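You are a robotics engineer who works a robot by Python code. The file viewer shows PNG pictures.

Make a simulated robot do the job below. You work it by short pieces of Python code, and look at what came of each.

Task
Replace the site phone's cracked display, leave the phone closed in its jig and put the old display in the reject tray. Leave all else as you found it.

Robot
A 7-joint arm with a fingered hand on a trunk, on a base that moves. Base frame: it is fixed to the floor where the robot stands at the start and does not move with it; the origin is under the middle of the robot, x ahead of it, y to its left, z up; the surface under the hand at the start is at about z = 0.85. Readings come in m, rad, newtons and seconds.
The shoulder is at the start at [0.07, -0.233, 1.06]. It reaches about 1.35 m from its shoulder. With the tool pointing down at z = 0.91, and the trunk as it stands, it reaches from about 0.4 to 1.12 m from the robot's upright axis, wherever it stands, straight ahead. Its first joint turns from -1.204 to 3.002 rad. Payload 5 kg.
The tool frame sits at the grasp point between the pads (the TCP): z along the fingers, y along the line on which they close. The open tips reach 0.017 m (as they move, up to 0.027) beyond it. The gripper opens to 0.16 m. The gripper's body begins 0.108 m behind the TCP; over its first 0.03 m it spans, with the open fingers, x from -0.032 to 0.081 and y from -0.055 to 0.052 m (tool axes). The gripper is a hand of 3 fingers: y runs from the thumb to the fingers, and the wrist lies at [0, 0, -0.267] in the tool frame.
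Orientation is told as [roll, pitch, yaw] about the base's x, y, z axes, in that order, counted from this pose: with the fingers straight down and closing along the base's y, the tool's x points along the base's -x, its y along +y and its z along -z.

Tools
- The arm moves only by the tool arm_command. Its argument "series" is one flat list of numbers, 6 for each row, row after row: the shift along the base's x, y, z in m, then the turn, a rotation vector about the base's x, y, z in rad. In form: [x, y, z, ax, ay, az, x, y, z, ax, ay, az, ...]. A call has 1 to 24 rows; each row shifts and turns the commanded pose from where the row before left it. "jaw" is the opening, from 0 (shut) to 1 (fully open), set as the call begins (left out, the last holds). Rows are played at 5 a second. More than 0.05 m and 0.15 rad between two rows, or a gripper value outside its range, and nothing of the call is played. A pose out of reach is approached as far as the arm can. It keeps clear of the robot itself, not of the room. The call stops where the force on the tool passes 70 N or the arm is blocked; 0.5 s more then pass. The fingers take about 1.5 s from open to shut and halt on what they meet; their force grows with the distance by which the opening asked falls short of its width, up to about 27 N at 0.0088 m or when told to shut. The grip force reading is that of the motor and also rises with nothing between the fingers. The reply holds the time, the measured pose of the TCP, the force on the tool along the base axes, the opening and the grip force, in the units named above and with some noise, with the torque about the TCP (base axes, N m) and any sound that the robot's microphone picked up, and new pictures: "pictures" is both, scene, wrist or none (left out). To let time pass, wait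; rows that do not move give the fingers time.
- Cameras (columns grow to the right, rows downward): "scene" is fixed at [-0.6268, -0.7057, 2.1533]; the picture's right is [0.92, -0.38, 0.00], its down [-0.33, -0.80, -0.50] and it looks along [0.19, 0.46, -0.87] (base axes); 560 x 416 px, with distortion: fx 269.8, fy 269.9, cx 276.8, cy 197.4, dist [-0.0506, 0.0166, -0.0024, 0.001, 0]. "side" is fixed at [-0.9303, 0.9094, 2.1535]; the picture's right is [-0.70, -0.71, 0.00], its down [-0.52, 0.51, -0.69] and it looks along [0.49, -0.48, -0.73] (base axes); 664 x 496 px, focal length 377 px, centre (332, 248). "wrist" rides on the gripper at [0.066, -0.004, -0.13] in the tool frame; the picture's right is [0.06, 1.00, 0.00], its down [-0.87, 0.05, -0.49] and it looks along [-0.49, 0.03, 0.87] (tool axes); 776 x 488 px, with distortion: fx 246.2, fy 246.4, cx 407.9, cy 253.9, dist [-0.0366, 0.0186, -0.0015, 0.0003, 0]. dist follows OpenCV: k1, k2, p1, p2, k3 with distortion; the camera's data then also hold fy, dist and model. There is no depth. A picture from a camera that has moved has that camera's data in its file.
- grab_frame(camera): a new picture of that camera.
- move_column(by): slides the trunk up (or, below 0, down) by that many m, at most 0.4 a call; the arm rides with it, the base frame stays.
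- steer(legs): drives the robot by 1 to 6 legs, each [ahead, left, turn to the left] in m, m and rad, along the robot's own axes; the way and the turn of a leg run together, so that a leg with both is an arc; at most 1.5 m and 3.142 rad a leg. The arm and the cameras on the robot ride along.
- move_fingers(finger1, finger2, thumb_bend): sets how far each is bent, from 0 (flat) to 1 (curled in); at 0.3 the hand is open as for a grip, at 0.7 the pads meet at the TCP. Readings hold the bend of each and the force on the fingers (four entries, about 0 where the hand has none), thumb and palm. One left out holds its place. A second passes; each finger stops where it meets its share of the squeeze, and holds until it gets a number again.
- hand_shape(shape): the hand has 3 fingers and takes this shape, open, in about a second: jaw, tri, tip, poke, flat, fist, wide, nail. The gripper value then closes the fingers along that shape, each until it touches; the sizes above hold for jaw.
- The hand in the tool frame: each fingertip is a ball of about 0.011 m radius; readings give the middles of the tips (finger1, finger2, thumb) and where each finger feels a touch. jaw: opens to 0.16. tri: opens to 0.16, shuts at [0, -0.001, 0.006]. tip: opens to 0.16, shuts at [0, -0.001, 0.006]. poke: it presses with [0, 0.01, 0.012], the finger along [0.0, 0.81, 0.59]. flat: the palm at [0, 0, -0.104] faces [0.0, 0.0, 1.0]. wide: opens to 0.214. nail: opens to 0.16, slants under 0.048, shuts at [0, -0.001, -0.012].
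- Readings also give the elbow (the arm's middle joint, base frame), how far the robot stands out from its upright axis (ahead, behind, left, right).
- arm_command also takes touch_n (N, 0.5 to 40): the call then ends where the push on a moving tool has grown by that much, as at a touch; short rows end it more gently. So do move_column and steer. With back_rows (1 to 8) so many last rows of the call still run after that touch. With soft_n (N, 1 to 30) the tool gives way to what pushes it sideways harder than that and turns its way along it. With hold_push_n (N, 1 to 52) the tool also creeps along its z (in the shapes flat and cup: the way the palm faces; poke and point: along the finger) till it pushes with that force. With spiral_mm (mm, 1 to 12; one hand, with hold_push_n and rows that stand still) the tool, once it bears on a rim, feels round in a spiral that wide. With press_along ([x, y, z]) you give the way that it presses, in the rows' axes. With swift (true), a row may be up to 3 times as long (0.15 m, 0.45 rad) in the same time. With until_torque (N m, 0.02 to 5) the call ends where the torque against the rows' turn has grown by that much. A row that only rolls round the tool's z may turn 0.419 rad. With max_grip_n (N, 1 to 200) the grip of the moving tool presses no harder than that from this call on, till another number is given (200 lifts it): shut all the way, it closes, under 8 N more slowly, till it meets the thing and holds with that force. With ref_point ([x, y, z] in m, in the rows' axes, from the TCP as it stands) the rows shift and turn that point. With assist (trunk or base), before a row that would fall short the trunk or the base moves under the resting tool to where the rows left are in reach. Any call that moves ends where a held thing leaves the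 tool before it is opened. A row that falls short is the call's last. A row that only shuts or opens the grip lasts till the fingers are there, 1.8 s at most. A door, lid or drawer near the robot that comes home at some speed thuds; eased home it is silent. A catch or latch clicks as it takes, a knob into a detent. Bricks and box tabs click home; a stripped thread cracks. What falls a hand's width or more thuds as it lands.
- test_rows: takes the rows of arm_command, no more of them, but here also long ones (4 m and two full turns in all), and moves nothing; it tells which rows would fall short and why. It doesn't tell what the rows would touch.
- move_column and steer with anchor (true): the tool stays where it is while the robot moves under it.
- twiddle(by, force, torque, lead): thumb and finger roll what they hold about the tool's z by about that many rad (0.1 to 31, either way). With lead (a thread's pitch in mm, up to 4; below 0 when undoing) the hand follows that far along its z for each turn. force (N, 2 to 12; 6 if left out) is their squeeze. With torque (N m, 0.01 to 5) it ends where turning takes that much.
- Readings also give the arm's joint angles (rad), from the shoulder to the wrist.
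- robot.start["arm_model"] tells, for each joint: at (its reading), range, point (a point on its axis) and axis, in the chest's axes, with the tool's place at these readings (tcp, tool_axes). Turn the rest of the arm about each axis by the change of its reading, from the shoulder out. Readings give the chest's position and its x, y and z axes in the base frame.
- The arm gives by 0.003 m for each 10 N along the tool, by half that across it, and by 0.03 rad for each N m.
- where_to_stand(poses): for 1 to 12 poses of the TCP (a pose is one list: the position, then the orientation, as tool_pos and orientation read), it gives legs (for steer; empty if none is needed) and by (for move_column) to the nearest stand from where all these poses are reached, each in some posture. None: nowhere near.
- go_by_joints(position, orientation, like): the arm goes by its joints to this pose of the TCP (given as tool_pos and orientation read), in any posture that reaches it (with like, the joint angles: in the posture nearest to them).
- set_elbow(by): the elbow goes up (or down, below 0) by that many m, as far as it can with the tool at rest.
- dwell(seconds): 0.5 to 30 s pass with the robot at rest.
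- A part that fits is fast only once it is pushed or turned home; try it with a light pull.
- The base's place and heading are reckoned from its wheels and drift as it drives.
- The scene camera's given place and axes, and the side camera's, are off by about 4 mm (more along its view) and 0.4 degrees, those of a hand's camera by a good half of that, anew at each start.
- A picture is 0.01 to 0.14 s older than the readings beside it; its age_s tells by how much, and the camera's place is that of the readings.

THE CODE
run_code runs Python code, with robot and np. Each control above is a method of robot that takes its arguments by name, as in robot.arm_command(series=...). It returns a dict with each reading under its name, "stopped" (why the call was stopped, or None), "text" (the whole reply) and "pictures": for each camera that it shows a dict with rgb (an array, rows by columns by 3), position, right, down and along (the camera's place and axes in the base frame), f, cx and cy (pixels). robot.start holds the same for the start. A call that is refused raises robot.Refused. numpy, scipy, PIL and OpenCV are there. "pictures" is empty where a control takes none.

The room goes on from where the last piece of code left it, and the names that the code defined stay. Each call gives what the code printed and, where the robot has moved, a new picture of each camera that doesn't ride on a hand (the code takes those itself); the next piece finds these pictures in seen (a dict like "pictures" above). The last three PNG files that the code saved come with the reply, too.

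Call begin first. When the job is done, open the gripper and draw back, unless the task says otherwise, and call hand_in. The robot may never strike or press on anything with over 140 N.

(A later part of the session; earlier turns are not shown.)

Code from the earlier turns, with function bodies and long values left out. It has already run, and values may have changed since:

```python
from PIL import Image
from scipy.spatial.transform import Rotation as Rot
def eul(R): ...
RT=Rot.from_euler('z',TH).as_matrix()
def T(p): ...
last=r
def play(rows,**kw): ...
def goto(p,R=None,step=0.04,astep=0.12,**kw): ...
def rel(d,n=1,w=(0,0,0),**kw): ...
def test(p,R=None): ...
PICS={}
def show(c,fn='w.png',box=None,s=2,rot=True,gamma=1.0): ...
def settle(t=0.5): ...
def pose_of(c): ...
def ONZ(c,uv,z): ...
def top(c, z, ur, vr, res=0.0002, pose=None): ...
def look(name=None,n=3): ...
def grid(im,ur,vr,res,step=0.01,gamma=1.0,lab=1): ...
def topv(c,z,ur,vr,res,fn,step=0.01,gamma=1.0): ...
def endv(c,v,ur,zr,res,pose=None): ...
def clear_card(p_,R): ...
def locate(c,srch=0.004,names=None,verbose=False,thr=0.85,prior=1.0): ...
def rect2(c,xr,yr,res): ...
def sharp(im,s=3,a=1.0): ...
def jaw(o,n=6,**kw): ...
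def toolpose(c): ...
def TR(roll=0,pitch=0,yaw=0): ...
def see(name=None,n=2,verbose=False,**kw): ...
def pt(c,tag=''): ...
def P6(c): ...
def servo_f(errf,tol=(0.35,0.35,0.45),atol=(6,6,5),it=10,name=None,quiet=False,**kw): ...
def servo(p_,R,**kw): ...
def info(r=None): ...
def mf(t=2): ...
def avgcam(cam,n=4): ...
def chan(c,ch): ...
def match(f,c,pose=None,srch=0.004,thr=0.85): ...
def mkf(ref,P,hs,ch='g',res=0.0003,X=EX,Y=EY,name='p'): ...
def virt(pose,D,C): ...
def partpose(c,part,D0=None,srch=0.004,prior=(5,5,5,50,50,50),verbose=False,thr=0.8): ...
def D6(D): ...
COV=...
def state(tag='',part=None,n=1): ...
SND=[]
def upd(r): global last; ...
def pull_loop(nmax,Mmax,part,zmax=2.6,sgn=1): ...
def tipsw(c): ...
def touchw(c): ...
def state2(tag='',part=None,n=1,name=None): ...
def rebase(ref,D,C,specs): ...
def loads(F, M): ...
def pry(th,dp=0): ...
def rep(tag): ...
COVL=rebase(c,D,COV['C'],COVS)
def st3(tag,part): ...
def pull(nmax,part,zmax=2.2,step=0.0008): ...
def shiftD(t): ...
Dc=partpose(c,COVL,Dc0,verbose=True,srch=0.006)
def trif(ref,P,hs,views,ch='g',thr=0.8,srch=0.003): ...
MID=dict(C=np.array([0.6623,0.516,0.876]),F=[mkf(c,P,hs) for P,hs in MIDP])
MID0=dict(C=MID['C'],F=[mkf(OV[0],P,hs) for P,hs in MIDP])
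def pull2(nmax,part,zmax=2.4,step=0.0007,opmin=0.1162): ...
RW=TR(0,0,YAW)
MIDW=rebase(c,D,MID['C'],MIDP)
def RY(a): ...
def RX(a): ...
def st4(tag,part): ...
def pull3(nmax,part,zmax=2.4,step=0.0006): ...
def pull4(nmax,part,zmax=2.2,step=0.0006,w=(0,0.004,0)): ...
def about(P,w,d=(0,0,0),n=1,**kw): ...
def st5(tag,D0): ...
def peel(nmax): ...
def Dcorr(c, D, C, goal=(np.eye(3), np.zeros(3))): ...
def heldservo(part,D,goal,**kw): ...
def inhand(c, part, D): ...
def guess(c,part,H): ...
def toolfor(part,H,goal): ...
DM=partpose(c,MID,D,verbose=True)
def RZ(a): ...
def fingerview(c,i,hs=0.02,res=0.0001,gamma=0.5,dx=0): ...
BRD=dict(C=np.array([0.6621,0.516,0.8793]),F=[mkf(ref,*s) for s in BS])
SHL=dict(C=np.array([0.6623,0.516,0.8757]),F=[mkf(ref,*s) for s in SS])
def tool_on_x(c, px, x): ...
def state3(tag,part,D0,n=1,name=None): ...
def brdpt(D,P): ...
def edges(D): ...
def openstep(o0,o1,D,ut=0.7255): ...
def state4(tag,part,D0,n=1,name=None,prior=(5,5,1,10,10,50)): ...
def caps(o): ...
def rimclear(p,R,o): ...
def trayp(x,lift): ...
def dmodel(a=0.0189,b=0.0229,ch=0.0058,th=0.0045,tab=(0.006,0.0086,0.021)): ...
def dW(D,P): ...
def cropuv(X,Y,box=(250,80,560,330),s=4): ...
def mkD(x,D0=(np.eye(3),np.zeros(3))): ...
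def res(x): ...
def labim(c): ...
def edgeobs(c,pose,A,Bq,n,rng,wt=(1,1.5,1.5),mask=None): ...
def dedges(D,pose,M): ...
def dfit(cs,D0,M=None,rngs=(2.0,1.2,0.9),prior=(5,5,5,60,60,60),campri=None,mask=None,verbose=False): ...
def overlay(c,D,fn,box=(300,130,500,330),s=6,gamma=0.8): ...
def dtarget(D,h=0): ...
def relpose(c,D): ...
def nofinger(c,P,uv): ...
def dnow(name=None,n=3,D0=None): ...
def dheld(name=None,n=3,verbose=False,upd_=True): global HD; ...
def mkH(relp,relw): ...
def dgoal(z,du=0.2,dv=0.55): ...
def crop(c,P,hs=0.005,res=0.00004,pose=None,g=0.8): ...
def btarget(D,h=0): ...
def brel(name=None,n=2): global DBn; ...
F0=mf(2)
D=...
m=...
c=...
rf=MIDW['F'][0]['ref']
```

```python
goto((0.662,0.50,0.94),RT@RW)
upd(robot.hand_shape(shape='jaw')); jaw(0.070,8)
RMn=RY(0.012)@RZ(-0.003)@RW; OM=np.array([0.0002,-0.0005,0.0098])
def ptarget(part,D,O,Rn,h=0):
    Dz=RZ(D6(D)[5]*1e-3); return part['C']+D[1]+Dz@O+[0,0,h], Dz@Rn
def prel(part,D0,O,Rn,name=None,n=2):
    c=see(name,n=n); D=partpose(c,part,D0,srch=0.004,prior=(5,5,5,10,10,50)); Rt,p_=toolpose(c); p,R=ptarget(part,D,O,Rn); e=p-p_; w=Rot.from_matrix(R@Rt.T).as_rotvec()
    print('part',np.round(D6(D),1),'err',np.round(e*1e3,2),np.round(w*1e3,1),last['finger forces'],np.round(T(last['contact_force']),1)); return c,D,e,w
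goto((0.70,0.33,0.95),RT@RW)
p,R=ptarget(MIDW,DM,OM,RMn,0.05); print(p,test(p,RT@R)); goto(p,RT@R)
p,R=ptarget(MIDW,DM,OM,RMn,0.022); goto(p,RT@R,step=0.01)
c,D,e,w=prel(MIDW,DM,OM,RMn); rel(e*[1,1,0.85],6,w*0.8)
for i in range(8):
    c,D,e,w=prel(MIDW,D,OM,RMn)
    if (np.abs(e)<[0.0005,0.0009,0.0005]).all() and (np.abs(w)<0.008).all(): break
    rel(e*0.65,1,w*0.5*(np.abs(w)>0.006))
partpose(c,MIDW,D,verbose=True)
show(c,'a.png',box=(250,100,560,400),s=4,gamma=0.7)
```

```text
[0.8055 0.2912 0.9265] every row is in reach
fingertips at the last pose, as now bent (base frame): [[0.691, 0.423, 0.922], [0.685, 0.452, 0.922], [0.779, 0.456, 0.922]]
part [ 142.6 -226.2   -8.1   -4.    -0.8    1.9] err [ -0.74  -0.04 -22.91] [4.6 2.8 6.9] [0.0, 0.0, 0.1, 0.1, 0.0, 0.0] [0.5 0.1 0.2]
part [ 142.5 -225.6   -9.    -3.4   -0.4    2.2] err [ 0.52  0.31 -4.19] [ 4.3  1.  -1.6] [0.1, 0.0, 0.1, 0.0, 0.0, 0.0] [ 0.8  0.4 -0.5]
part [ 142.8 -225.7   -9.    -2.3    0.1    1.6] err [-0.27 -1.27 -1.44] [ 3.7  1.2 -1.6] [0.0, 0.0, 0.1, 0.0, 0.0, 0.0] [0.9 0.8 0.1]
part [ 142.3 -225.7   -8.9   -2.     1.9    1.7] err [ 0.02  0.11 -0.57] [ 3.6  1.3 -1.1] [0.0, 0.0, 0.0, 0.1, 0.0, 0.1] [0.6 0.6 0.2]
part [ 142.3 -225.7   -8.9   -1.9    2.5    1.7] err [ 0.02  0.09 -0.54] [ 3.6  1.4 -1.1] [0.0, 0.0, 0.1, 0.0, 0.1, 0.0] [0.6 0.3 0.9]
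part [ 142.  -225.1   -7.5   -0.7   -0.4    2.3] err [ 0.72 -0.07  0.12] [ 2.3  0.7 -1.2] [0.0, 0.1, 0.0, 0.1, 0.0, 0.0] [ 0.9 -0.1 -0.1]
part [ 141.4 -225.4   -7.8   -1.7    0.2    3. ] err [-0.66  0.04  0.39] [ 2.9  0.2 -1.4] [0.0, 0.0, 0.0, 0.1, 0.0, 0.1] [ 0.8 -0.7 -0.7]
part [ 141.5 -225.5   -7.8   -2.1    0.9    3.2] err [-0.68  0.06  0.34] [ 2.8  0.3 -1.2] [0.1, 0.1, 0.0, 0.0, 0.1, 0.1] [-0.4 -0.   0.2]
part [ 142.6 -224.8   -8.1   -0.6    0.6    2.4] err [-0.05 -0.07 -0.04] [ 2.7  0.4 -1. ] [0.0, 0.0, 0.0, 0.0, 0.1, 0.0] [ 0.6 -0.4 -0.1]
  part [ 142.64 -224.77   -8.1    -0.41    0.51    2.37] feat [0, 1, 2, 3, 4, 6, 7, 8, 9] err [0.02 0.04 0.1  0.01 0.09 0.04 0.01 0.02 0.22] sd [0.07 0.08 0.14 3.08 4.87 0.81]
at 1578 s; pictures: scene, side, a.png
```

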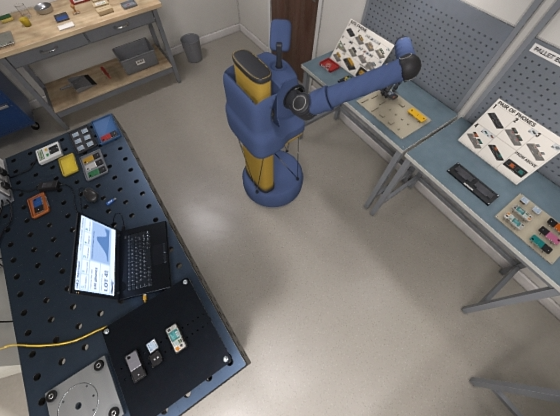

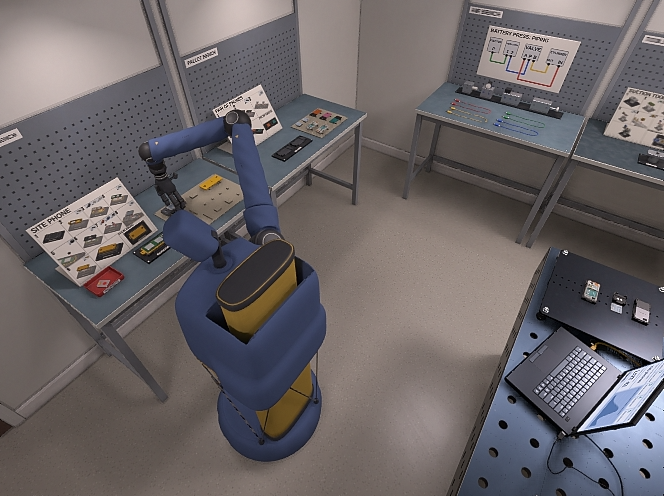

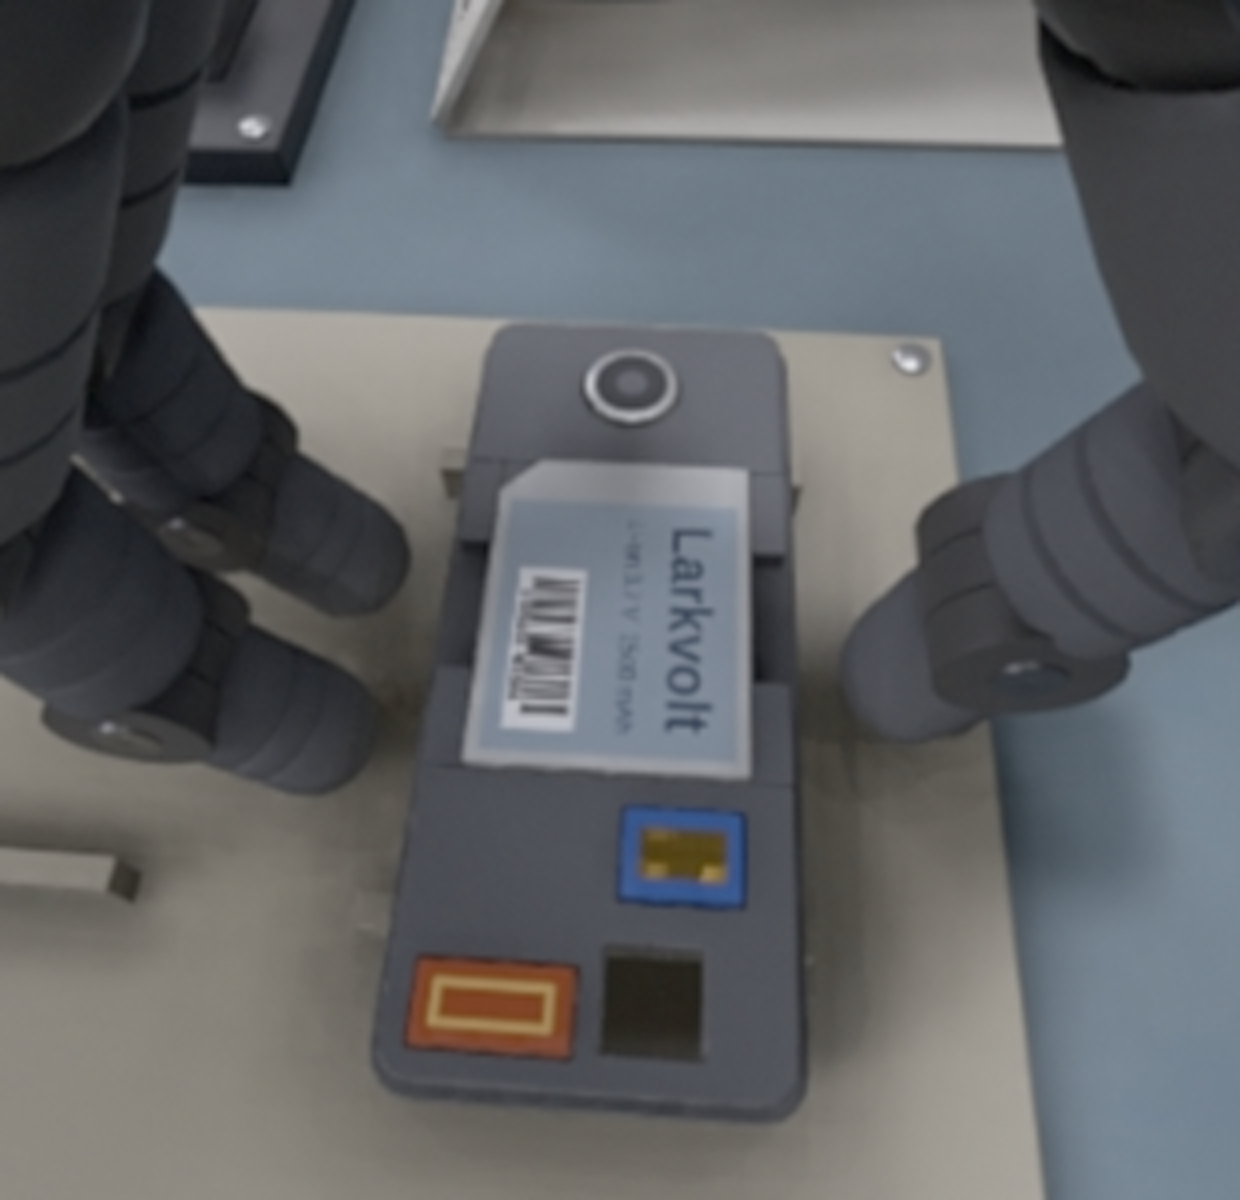

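```python
jaw(0.061,4,max_grip_n=7.5)
play([[0]*6]*6,jaw=0.0,max_grip_n=7.5); F,c,D=state3('shut',MIDW,D)
for i in range(2):
    r=rel((0,0,0.0016),2); F,c,D=state3('up%d'%i,MIDW,(D[0],D[1]+[0,0,0.0015]),n=2); HM=inhand(c,MIDW,D); print('      inhand',np.round(HM[1]*1e3,2),np.round(Rot.from_matrix(RMn@HM[0]).as_rotvec()*1e3,1))
for i in range(2):
    settle(3); rel((0,0,0.002),1); rel((0,0,-0.002),1); F,c,D=state3('wait',MIDW,D,n=2); HM=inhand(c,MIDW,D); print('      inhand',np.round(HM[1]*1e3,2),np.round(Rot.from_matrix(RMn@HM[0]).as_rotvec()*1e3,1))
```

```text
shut F [0.1 0.4 0.3] tool [805.2 290.8 877.5] [0.012 0.003 1.574] part [ 142.7 -224.8   -7.7   -5.9    3.4   -1.4] ff [2.9, 3.5, 6.3] open 0.0528 
      tips [[768.7, 274.3, 872.6], [769.4, 305.0, 873.0], [843.5, 290.6, 873.8]] touch [[776.6, 276.2, 873.3], [777.5, 305.1, 872.8], [832.5, 290.8, 873.0]]
up0 F [-0.3  0.1 -1.1] tool [805.7 290.6 878.7] [0.01  0.004 1.574] part [ 143.2 -225.    -6.5   -7.2    1.9   -1.5] ff [3.0, 3.5, 6.4] open 0.0528 
      tips [[769.1, 274.1, 873.7], [769.9, 304.8, 874.1], [844.0, 290.4, 875.0]] touch [[777.7, 275.7, 874.5], [776.9, 305.2, 874.0], [833.5, 290.6, 875.5]]
      inhand [-0.4   0.09  9.19] [-3.5  3.8 -4.6]
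up1 F [ 0.4 -0.  -0.8] tool [805.8 290.9 880.8] [0.011 0.002 1.575] part [ 143.3 -224.7   -4.4   -5.8    3.6   -0.8] ff [2.8, 3.5, 6.3] open 0.0528 
      tips [[769.3, 274.4, 875.9], [770.0, 305.1, 876.3], [844.1, 290.8, 877.1]] touch [[777.3, 275.6, 876.1], [777.4, 305.8, 876.2], [834.0, 291.1, 876.4]]
      inhand [-0.4  0.1  9.2] [-3.4  4.2 -4.6]
wait F [ 0.2 -0.2 -0.4] tool [805.5 290.6 881.1] [0.011 0.002 1.575] part [ 143.  -225.    -4.1   -5.8    3.5   -0.8] ff [2.9, 3.5, 6.3] open 0.0528 
      tips [[769.0, 274.1, 876.2], [769.7, 304.8, 876.6], [843.9, 290.5, 877.4]] touch [[777.5, 275.7, 875.9], [777.7, 304.6, 875.8], [832.9, 291.2, 876.7]]
      inhand [-0.4  0.1  9.2] [-3.5  4.1 -4.6]
wait F [-0.  -0.1 -0.7] tool [805.  289.9 880.8] [0.011 0.004 1.575] part [ 142.5 -225.8   -4.4   -7.5    3.    -0.7] ff [2.9, 3.5, 6.3] open 0.0528 
      tips [[768.4, 273.3, 875.9], [769.1, 304.0, 876.2], [843.3, 289.7, 877.1]] touch [[776.8, 275.4, 876.0], [776.5, 305.1, 876.0], [832.4, 290.1, 876.5]]
      inhand [-0.4  0.1  9.2] [-3.5  3.9 -4.7]
at 1596 s; pictures: scene, side
```

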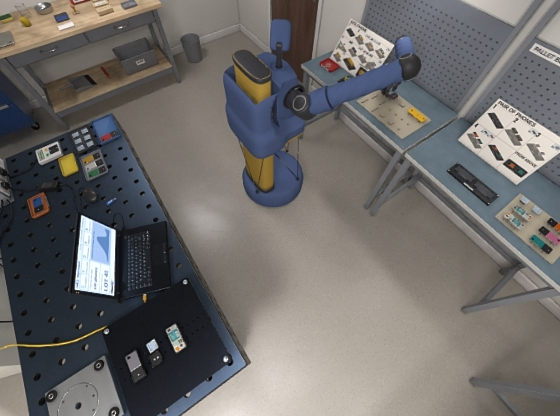

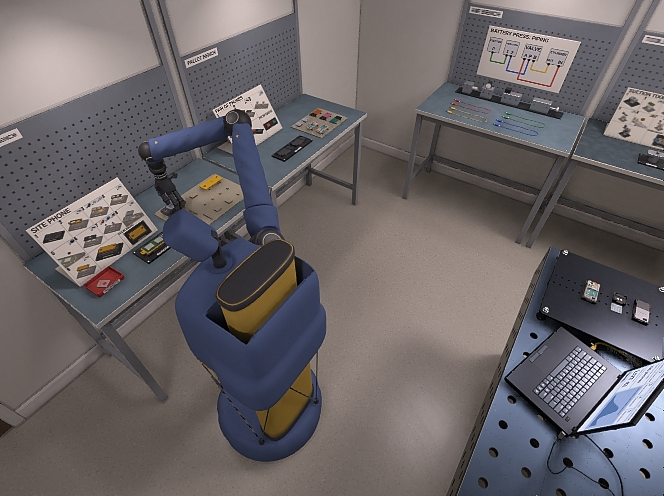

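```python
GM=(RZ(0.0),np.array([-0.0003,0.00035,0]))
rel((0,0,0.03),8)
r=goto((0.68,0.30,0.915),None,step=0.015); print(r['stopped'])
p,R=toolfor(MIDW,HM,(GM[0],GM[1]+[0,0,0.028])); r=goto(p,RT@R,step=0.015); print(r['stopped'],last['opening'])
p,R=toolfor(MIDW,HM,(GM[0],GM[1]+[0,0,0.016])); r=goto(p,RT@R,step=0.005)
c=see(n=3); D=partpose(c,MIDW,guess(c,MIDW,HM),verbose=True); print(np.round(inhand(c,MIDW,D)[1]*1e3,2),c['nloc'])
c,D=heldservo(MIDW,D,(GM[0],GM[1]+[0,0,0.0135]),tol=(0.35,0.35,0.6),atol=(6,8,3),it=12)
c=see('mid_over',n=5); D=partpose(c,MIDW,D,verbose=True); HM=inhand(c,MIDW,D)
show(c,'a.png',box=(250,100,560,400),s=4,gamma=0.6)
vp=virt(pose_of(c),D,MIDW['C']); ur,vr_=(0.625,0.70),(0.445,0.59)
a=grid(top(c,0.8885,ur,vr_,0.00012,pose=vp),ur,vr_,0.00012,gamma=0.55); b=grid(top(MIDW['F'][0]['ref'],0.8885,ur,vr_,0.00012),ur,vr_,0.00012,gamma=0.55)
Image.fromarray(np.vstack([a,b])).save('b.png')
```

```text
None
None 0.0528
  part [-0.94  0.45 16.01  0.02 -2.39  0.41] feat [0, 1, 2, 3, 4, 5, 6, 7, 8, 9] err [0.03 0.1  0.03 0.03 0.05 0.03 0.04 0.06 0.06 0.17] sd [0.07 0.08 0.13 2.65 4.77 0.74]
[-0.5   0.06  9.39] 5
  it 0 err mm [ 0.67 -0.15 -2.51] mrad [ 0.1  2.3 -0.6] n 5 F [ 0.5 -0.6 -0.5]
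  it 1 err mm [ 0.61  0.27 -0.87] mrad [-0.4  3.9  0. ] n 5 F [ 0.5  0.7 -0.7]
  it 2 err mm [-0.12 -0.11  0.76] mrad [-1.8  2.8 -0.2] n 5 F [ 0.1 -0.1 -0.5]
  it 3 err mm [-0.33  0.33  0.2 ] mrad [-1.9  2.9  0.1] n 5 F [ 0.7  0.3 -0.7]
  part [ 0.05  0.04 13.31  1.92 -2.7  -0.08] feat [0, 1, 2, 3, 4, 5, 6, 7, 8, 9] err [0.04 0.1  0.03 0.03 0.05 0.03 0.05 0.06 0.06 0.18] sd [0.07 0.08 0.13 2.66 4.79 0.75]
at 1609 s; pictures: scene, side, a.png, b.png
```

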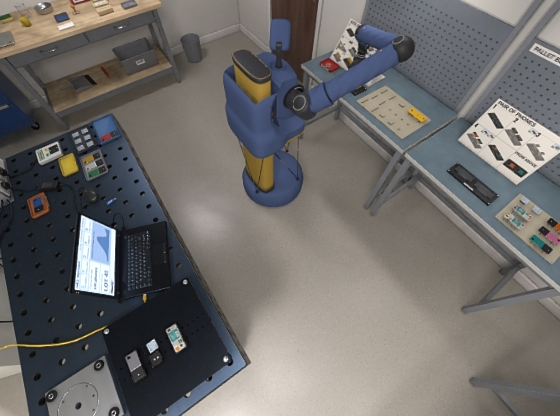

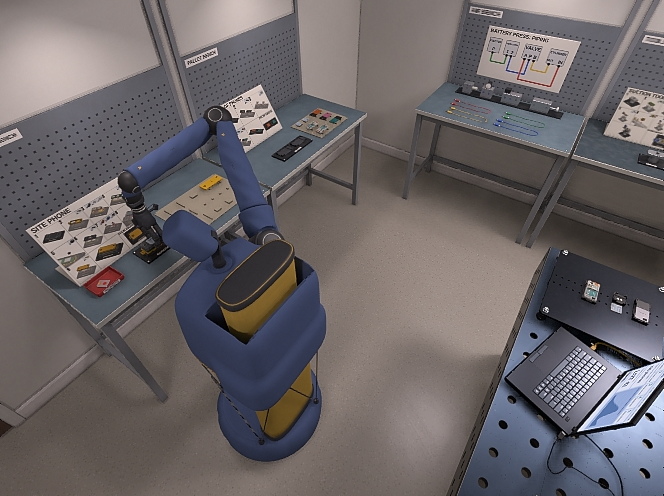

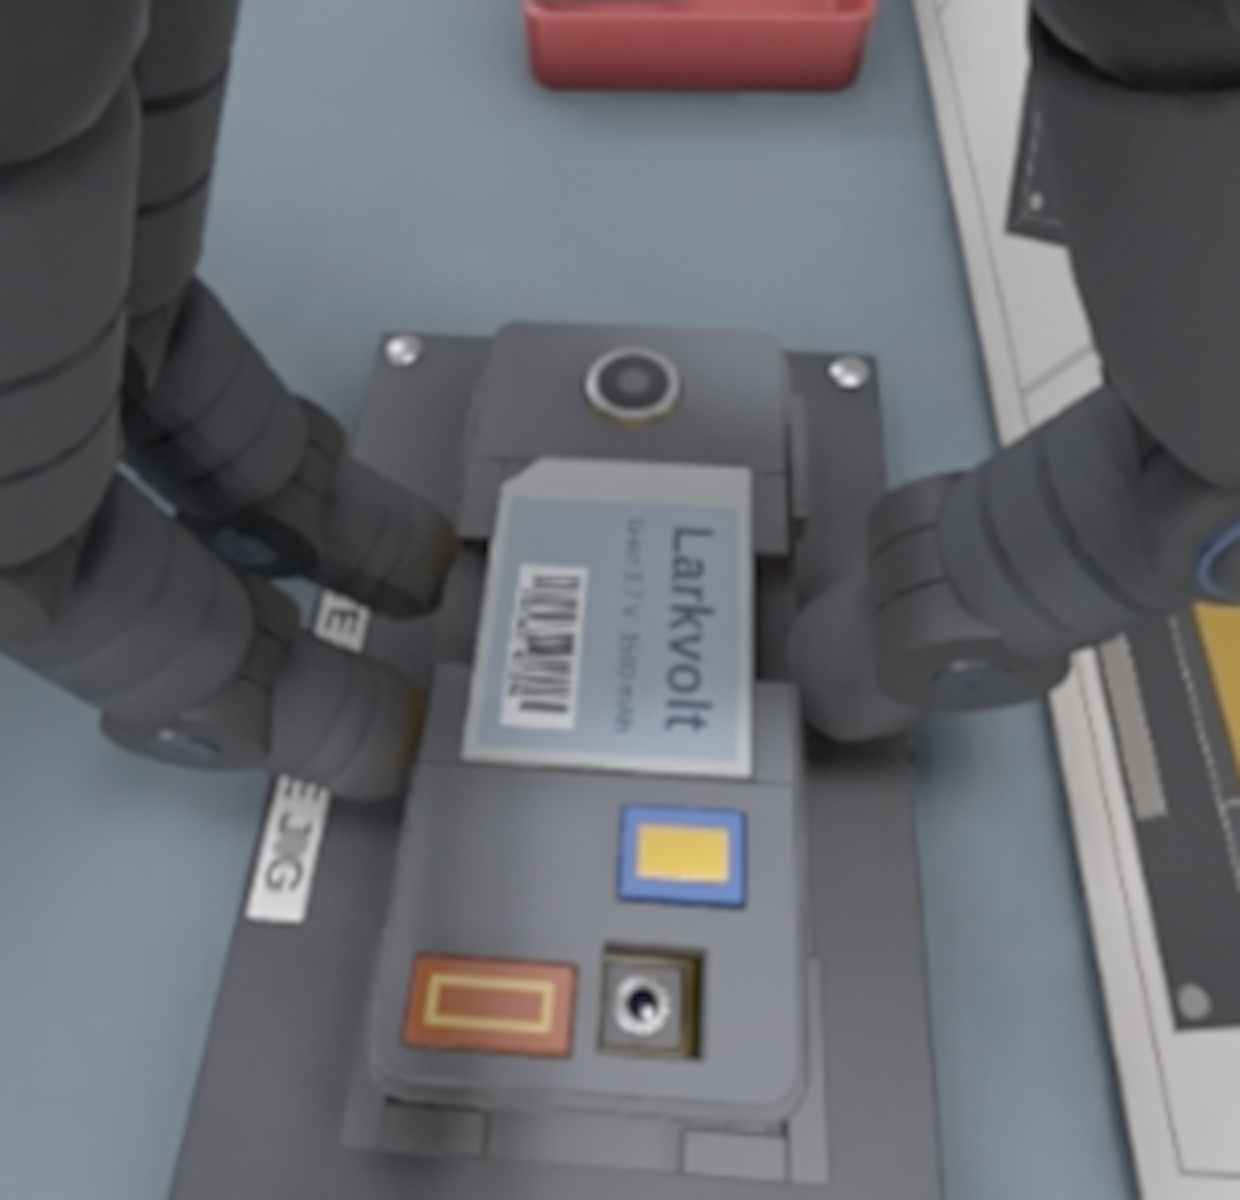

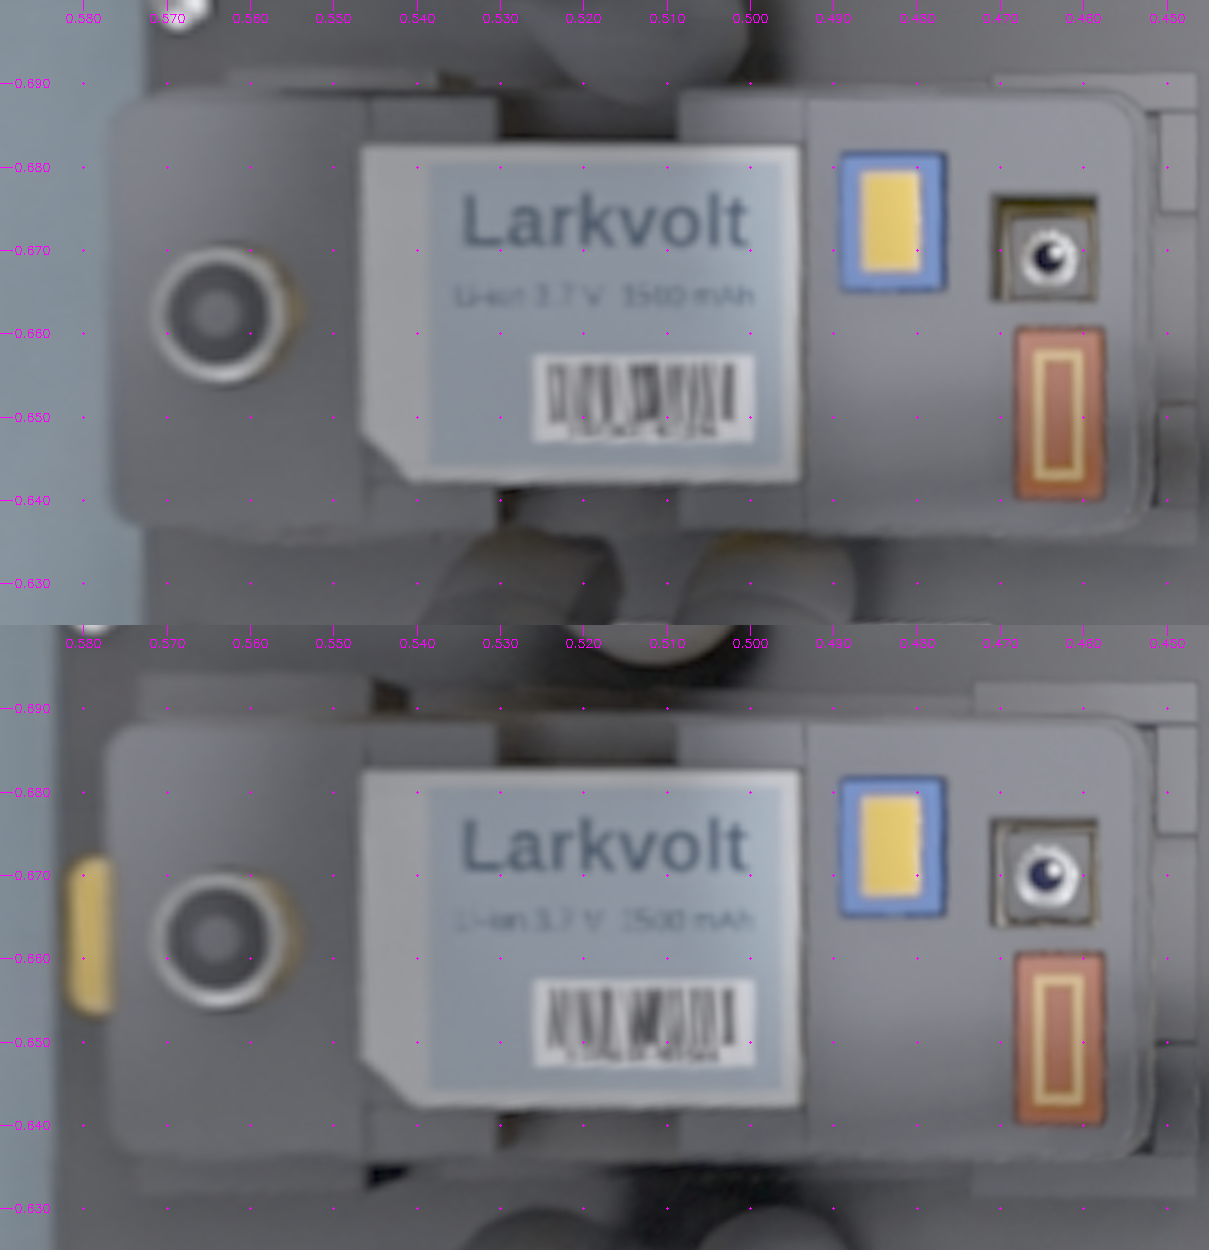

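```python
rf=MIDW['F'][0]['ref']
fl=mkf(rf,(0.6697,0.4645,0.8875),0.0036,res=0.0002)
for k in ('bw0','brd_back','mid_over'):
    m=match(fl,PICS[k],srch=0.002,thr=0.6); print(k,None if m is None else (np.round((ONZ(PICS[k],m[0],0.8875)-fl['P'])*1e3,2),round(m[1],2)))
Image.fromarray(np.hstack([crop(q,(0.6697,0.4645,0.886),hs=0.0095,res=0.000076) for q in (rf,PICS['bw0'],PICS['brd_back'],PICS['mid_over'])])).save('b.png')
F0=mf(2); print(F0)
for i in range(14):
    F=mf(0.6)-F0; c=see(n=2); D=partpose(c,MIDW,D); g=D6(D); print(i,'F',np.round(F,1),'mid',np.round(g,2),last['finger forces'][:2],last['finger forces'][4])
    e=np.array([-0.35-g[0],0.55-g[1]])*1e-3
    if F[2]>0.8 or g[2]<4.2: break
    rel((e[0]*0.6,e[1]*0.6,-0.0011),1)
show(c,'a.png',box=(250,100,560,400),s=4,gamma=0.6)
```

```text
bw0 (array([0.66, 0.79, 0.  ]), 0.96)
brd_back (array([-0.68,  1.3 ,  0.  ]), 0.97)
mid_over (array([-0.66,  1.24,  0.  ]), 0.97)
[-0.1371  0.0788 -0.68  ]
0 F [-0.1  0.  -0.1] mid [ 0.05  0.04 13.3   1.89 -2.95 -0.01] [2.9, 3.4] 6.3
1 F [ 0.2 -0.   0.2] mid [-0.7   0.26 12.8   1.07 -3.22  0.4 ] [2.9, 3.3] 6.3
2 F [ 0.3 -0.1  0.3] mid [ 0.05  0.69 11.39  0.07 -3.94  0.07] [2.8, 3.4] 6.3
3 F [-0.  -0.   0.2] mid [-1.01  0.56 10.03  0.36 -3.28  0.58] [2.8, 3.5] 6.4
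4 F [0.1 0.1 0.2] mid [ 0.26  1.78  8.41  0.88 -3.68 -0.19] [3.0, 3.4] 6.3
5 F [0.5 0.2 0.3] mid [-0.01  0.1   7.47  0.03 -3.76  0.2 ] [2.9, 3.4] 6.3
6 F [0.  0.2 0. ] mid [-0.66  0.25  7.04  0.28 -4.29  0.02] [2.9, 3.3] 6.3
7 F [ 0.3  0.1 -0.1] mid [-0.6   0.92  5.59  0.25 -3.17  0.64] [2.9, 3.4] 6.3
8 F [-0.2  0.1 -0.1] mid [-0.42  0.5   4.13  0.43 -3.22  0.17] [2.9, 3.4] 6.2
at 1626 s; pictures: scene, side, b.png, a.png
```

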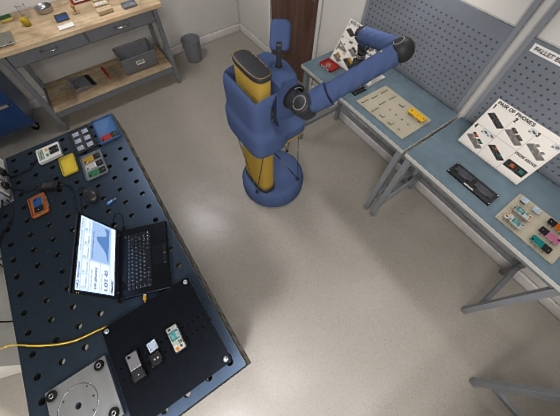

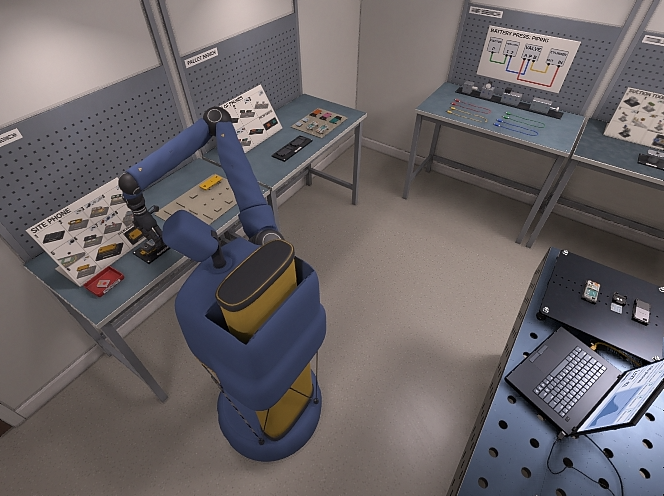

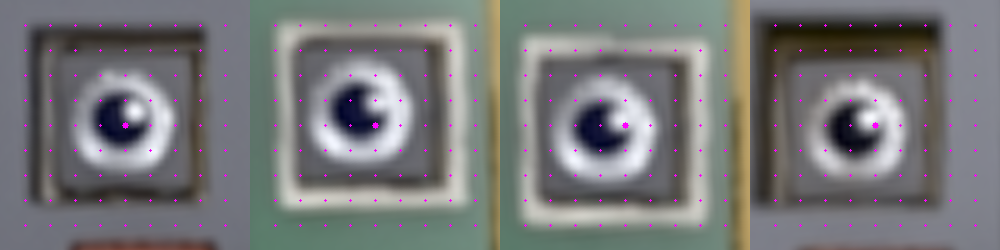

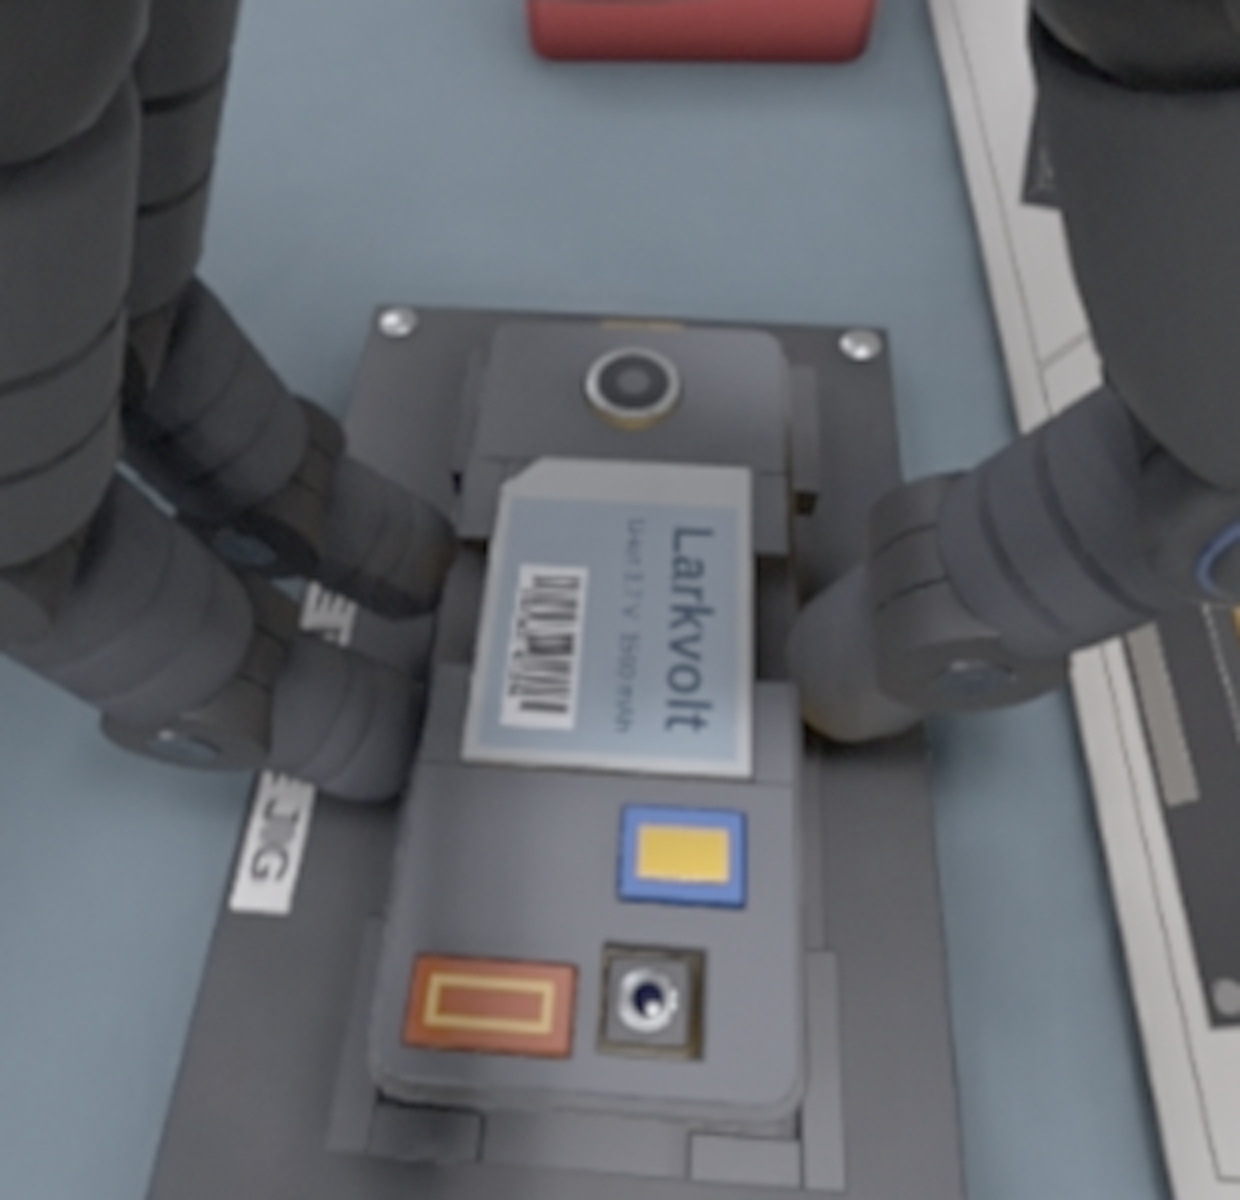

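```python
for i in range(12):
    e=np.array([-0.4-g[0],0.6-g[1]])*1e-3
    rel((e[0]*0.5,e[1]*0.5,-0.0007),1)
    F=mf(0.7)-F0; c=see(n=2); D=partpose(c,MIDW,D); g=D6(D); print(i,'F',np.round(F,1),'M',np.round(T(last['moment']),2),'mid',np.round(g,2),last['finger forces'][:2],last['finger forces'][4])
    if F[2]>1.6: break
show(c,'a.png',box=(250,100,560,400),s=4,gamma=0.6)
```

```text
0 F [ 0.  -0.3 -0.1] M [ 0.01 -0.02  0.  ] mid [ 0.24  0.95  3.61 -0.43 -4.14  0.42] [2.9, 3.5] 6.3
1 F [ 0.2 -0.1 -0.1] M [-0.05 -0.01  0.  ] mid [-0.41  1.1   3.12 -0.13 -3.09  0.47] [3.0, 3.3] 6.3
2 F [ 0.5 -0.2 -0. ] M [0.   0.   0.02] mid [-0.25  0.69  2.65  0.12 -3.44  0.31] [2.8, 3.4] 6.3
3 F [ 0.1  0.  -0. ] M [-0.01  0.02 -0.01] mid [-0.8   0.47  1.59 -0.14 -3.47  0.16] [3.0, 3.4] 6.3
4 F [ 0.3 -0.3  0.6] M [-0.03  0.03  0.02] mid [-0.81  1.16  0.22 -0.67 -3.29  0.16] [2.9, 3.3] 6.5
5 F [0.1 0.3 1.4] M [ 0.01  0.01 -0.01] mid [-0.63  0.62  0.28 -0.33 -3.37  0.48] [2.9, 3.5] 6.5
6 F [-0.1  0.8  3.5] M [ 0.01  0.05 -0.04] mid [-0.51  0.58  0.26  0.12 -5.31  0.47] [3.4, 3.7] 6.7
at 1638 s; pictures: scene, side, a.png
```

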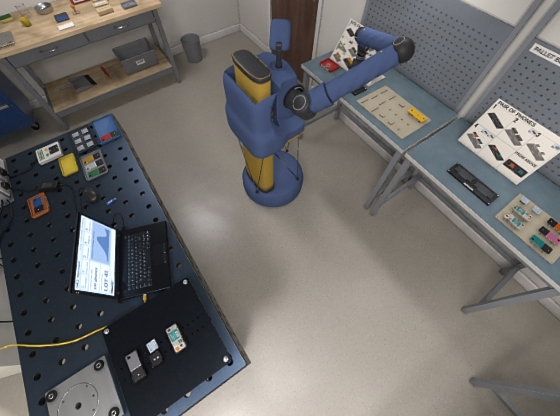

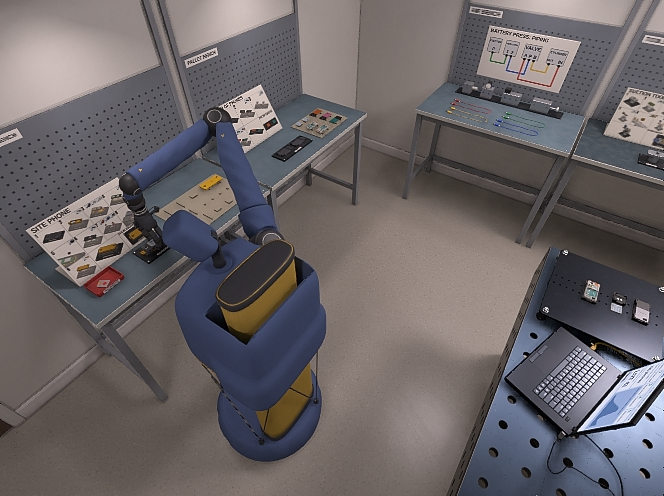

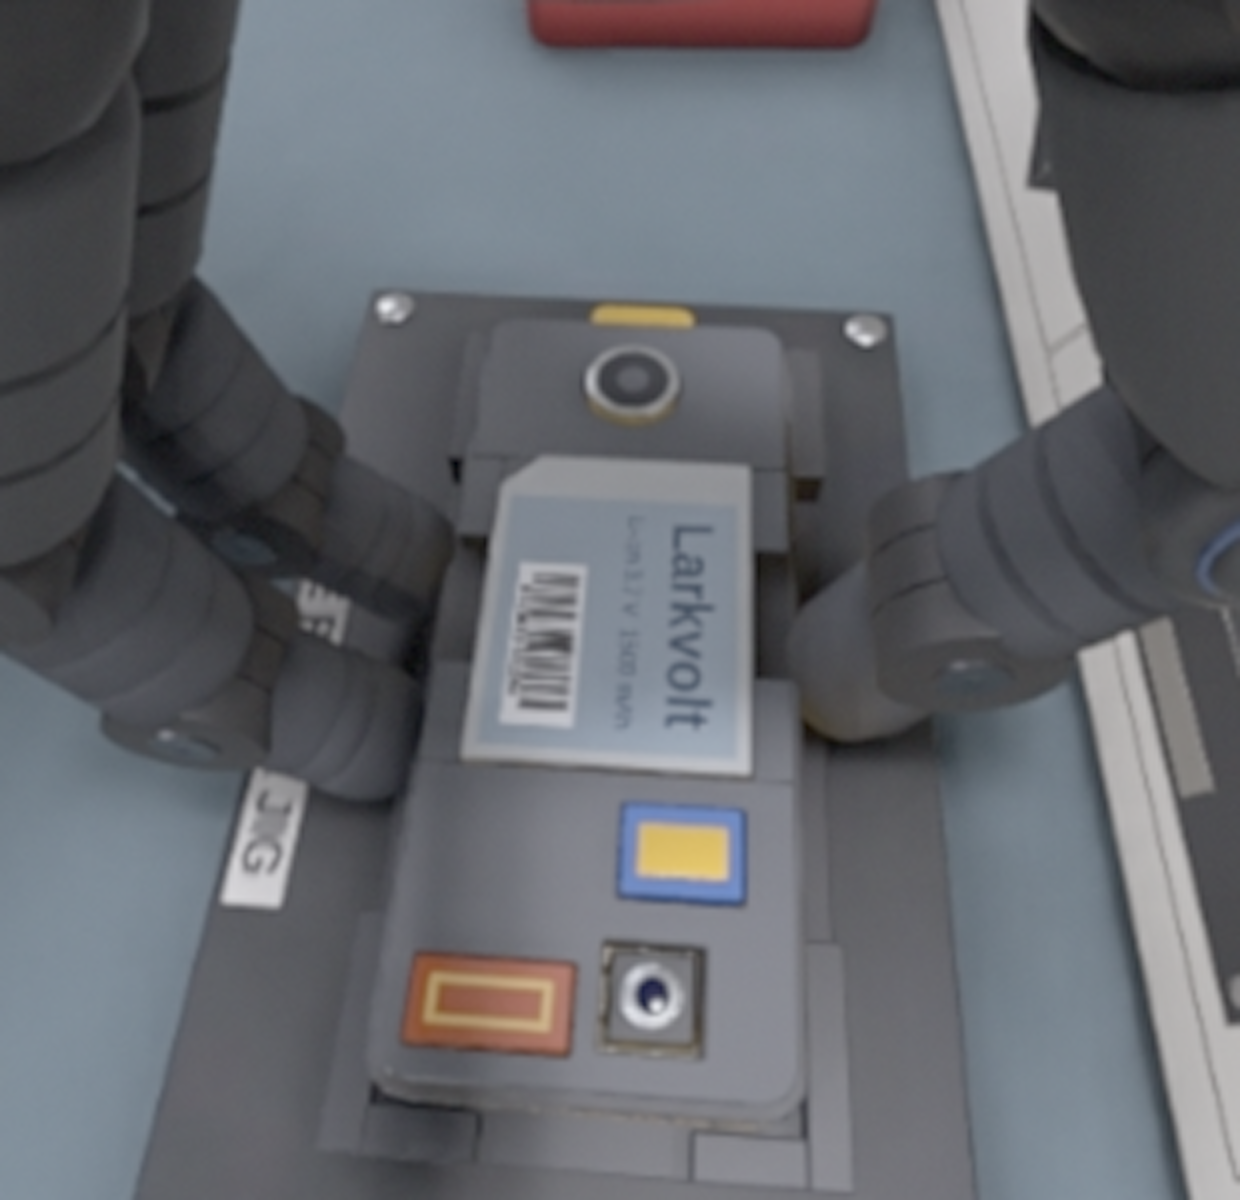

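```python
n0=len(SND)
for i in range(6):
    rel((0,0,-0.0007),1)
    F=mf(0.7)-F0; c=see(n=2); D=partpose(c,MIDW,D); g=D6(D); print(i,'F',np.round(F,1),'M',np.round(T(last['moment']),2),'mid',np.round(g,2),last['finger forces'][:2],last['finger forces'][4],np.round(inhand(c,MIDW,D)[1]*1e3,1))
    if F[2]>9 or len(SND)>n0: break
```

```text
0 F [-0.3  0.7  3.6] M [0.01 0.02 0.02] mid [-0.5   0.56  0.26  0.16 -5.41  0.46] [3.3, 3.6] 6.8 [-0.6  0.1  8.9]
1 F [-0.6 -0.3  4.1] M [0.03 0.05 0.01] mid [-0.13  0.76  0.3   0.26 -5.16  0.96] [3.4, 4.0] 6.6 [-0.5  0.2  8.8]
  >> 1641.0 ['heard: snap']
2 F [-0.5  0.2  6.4] M [0.01 0.08 0.01] mid [-0.26  0.58  0.42 -0.57 -3.58  0.8 ] [3.7, 4.2] 7.0 [-0.5  0.3  8.4]
at 1642 s; pictures: scene, side
```

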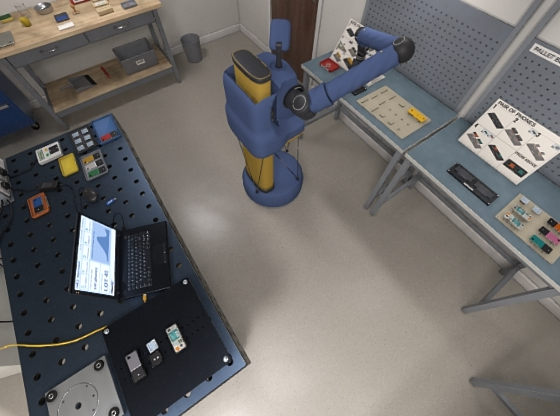

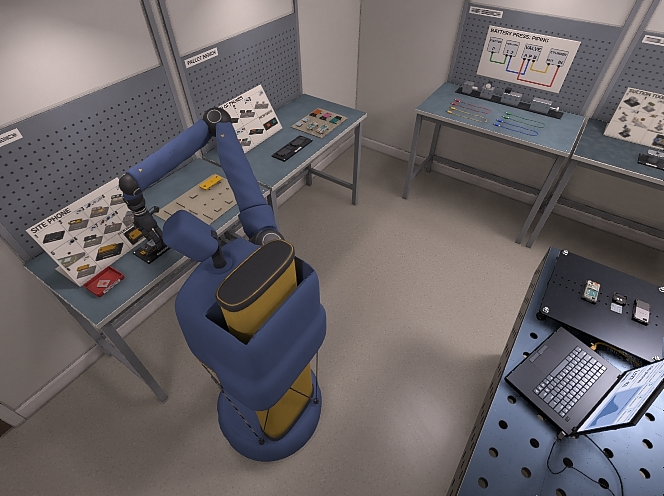

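```python
for i in range(4):
    rel((0,0,-0.0008),1)
    F=mf(0.7)-F0; c=see(n=2); D=partpose(c,MIDW,D); g=D6(D); print(i,'F',np.round(F,1),'mid',np.round(g,2),last['finger forces'][:2],last['finger forces'][4],np.round(inhand(c,MIDW,D)[1]*1e3,1))
    if F[2]>9.5: break
def tabpos(c):
    out=[]
    for f in SHL['F'][1:3]:
        m=match(f,c,srch=0.003,thr=0.6); out.append(None if m is None else np.round((ONZ(c,m[0],f['P'][2])-f['P'])[:2]*1e3,2).tolist())
    return out
c_dn=c; print('tab',tabpos(c))
for i in range(9):
    rel((0,0,0.001),1)
    F=mf(0.7)-F0; c=see(n=2); D=partpose(c,MIDW,D); g=D6(D); print(i,'F',np.round(F,1),'mid',np.round(g,2),'tab',tabpos(c))
    if g[2]>1.7: break
print('load beyond the midframe',mf(3)-F0)
show(c_dn,'a.png',box=(330,290,480,340),s=8,gamma=0.6); show(c,'b.png',box=(330,290,480,340),s=8,gamma=0.6)
```

```text
0 F [-0.7  0.3  8.6] mid [-0.32  0.54  0.33 -0.33 -2.94  0.34] [3.8, 4.4] 7.4 [-0.6  0.3  8. ]
1 F [-0.6  0.4  8.9] mid [-0.29  0.56  0.3   0.25 -4.28  0.25] [3.8, 4.4] 7.3 [-0.6  0.3  7.9]
2 F [-0.7  0.5 10.6] mid [-0.3   0.54  0.26 -0.53 -1.97  0.08] [3.9, 4.5] 7.6 [-0.6  0.5  7.5]
tab [[-0.37, 0.71], [0.23, 0.5]]
0 F [-0.9  0.6  9.3] mid [-0.29  0.55  0.27  0.29 -1.73 -0.14] tab [[-0.36, 0.72], [0.27, 0.58]]
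1 F [ 0.9 -0.6  7.4] mid [-0.37  0.58  0.37 -0.41 -2.38  0.14] tab [[-0.42, 0.75], [0.16, 0.63]]
2 F [ 1.5 -0.2  4.1] mid [-0.4   0.56  0.38 -0.31 -1.83  0.08] tab [[-0.47, 0.77], [0.15, 0.66]]
3 F [ 2.5 -0.3  2.6] mid [-0.43  0.59  0.34  0.04 -1.36  0.32] tab [[-0.51, 0.73], [0.07, 0.62]]
4 F [0.7 0.6 1.8] mid [-0.45  0.53  0.36 -0.62 -0.23  0.36] tab [[-0.47, 0.7], [0.12, 0.55]]
5 F [ 0.2 -0.  -0.8] mid [ 0.25  0.66  0.61 -3.47 -3.22 -0.29] tab [[0.21, 0.85], [0.72, 0.68]]
6 F [ 0.5 -0.4 -0.7] mid [-0.24  0.36  2.28 -2.78 -3.5  -0.35] tab [[-0.19, 2.01], [0.04, 1.86]]
load beyond the midframe [ 0.1034 -0.1944 -0.74  ]
at 1661 s; pictures: scene, side, a.png, b.png
```

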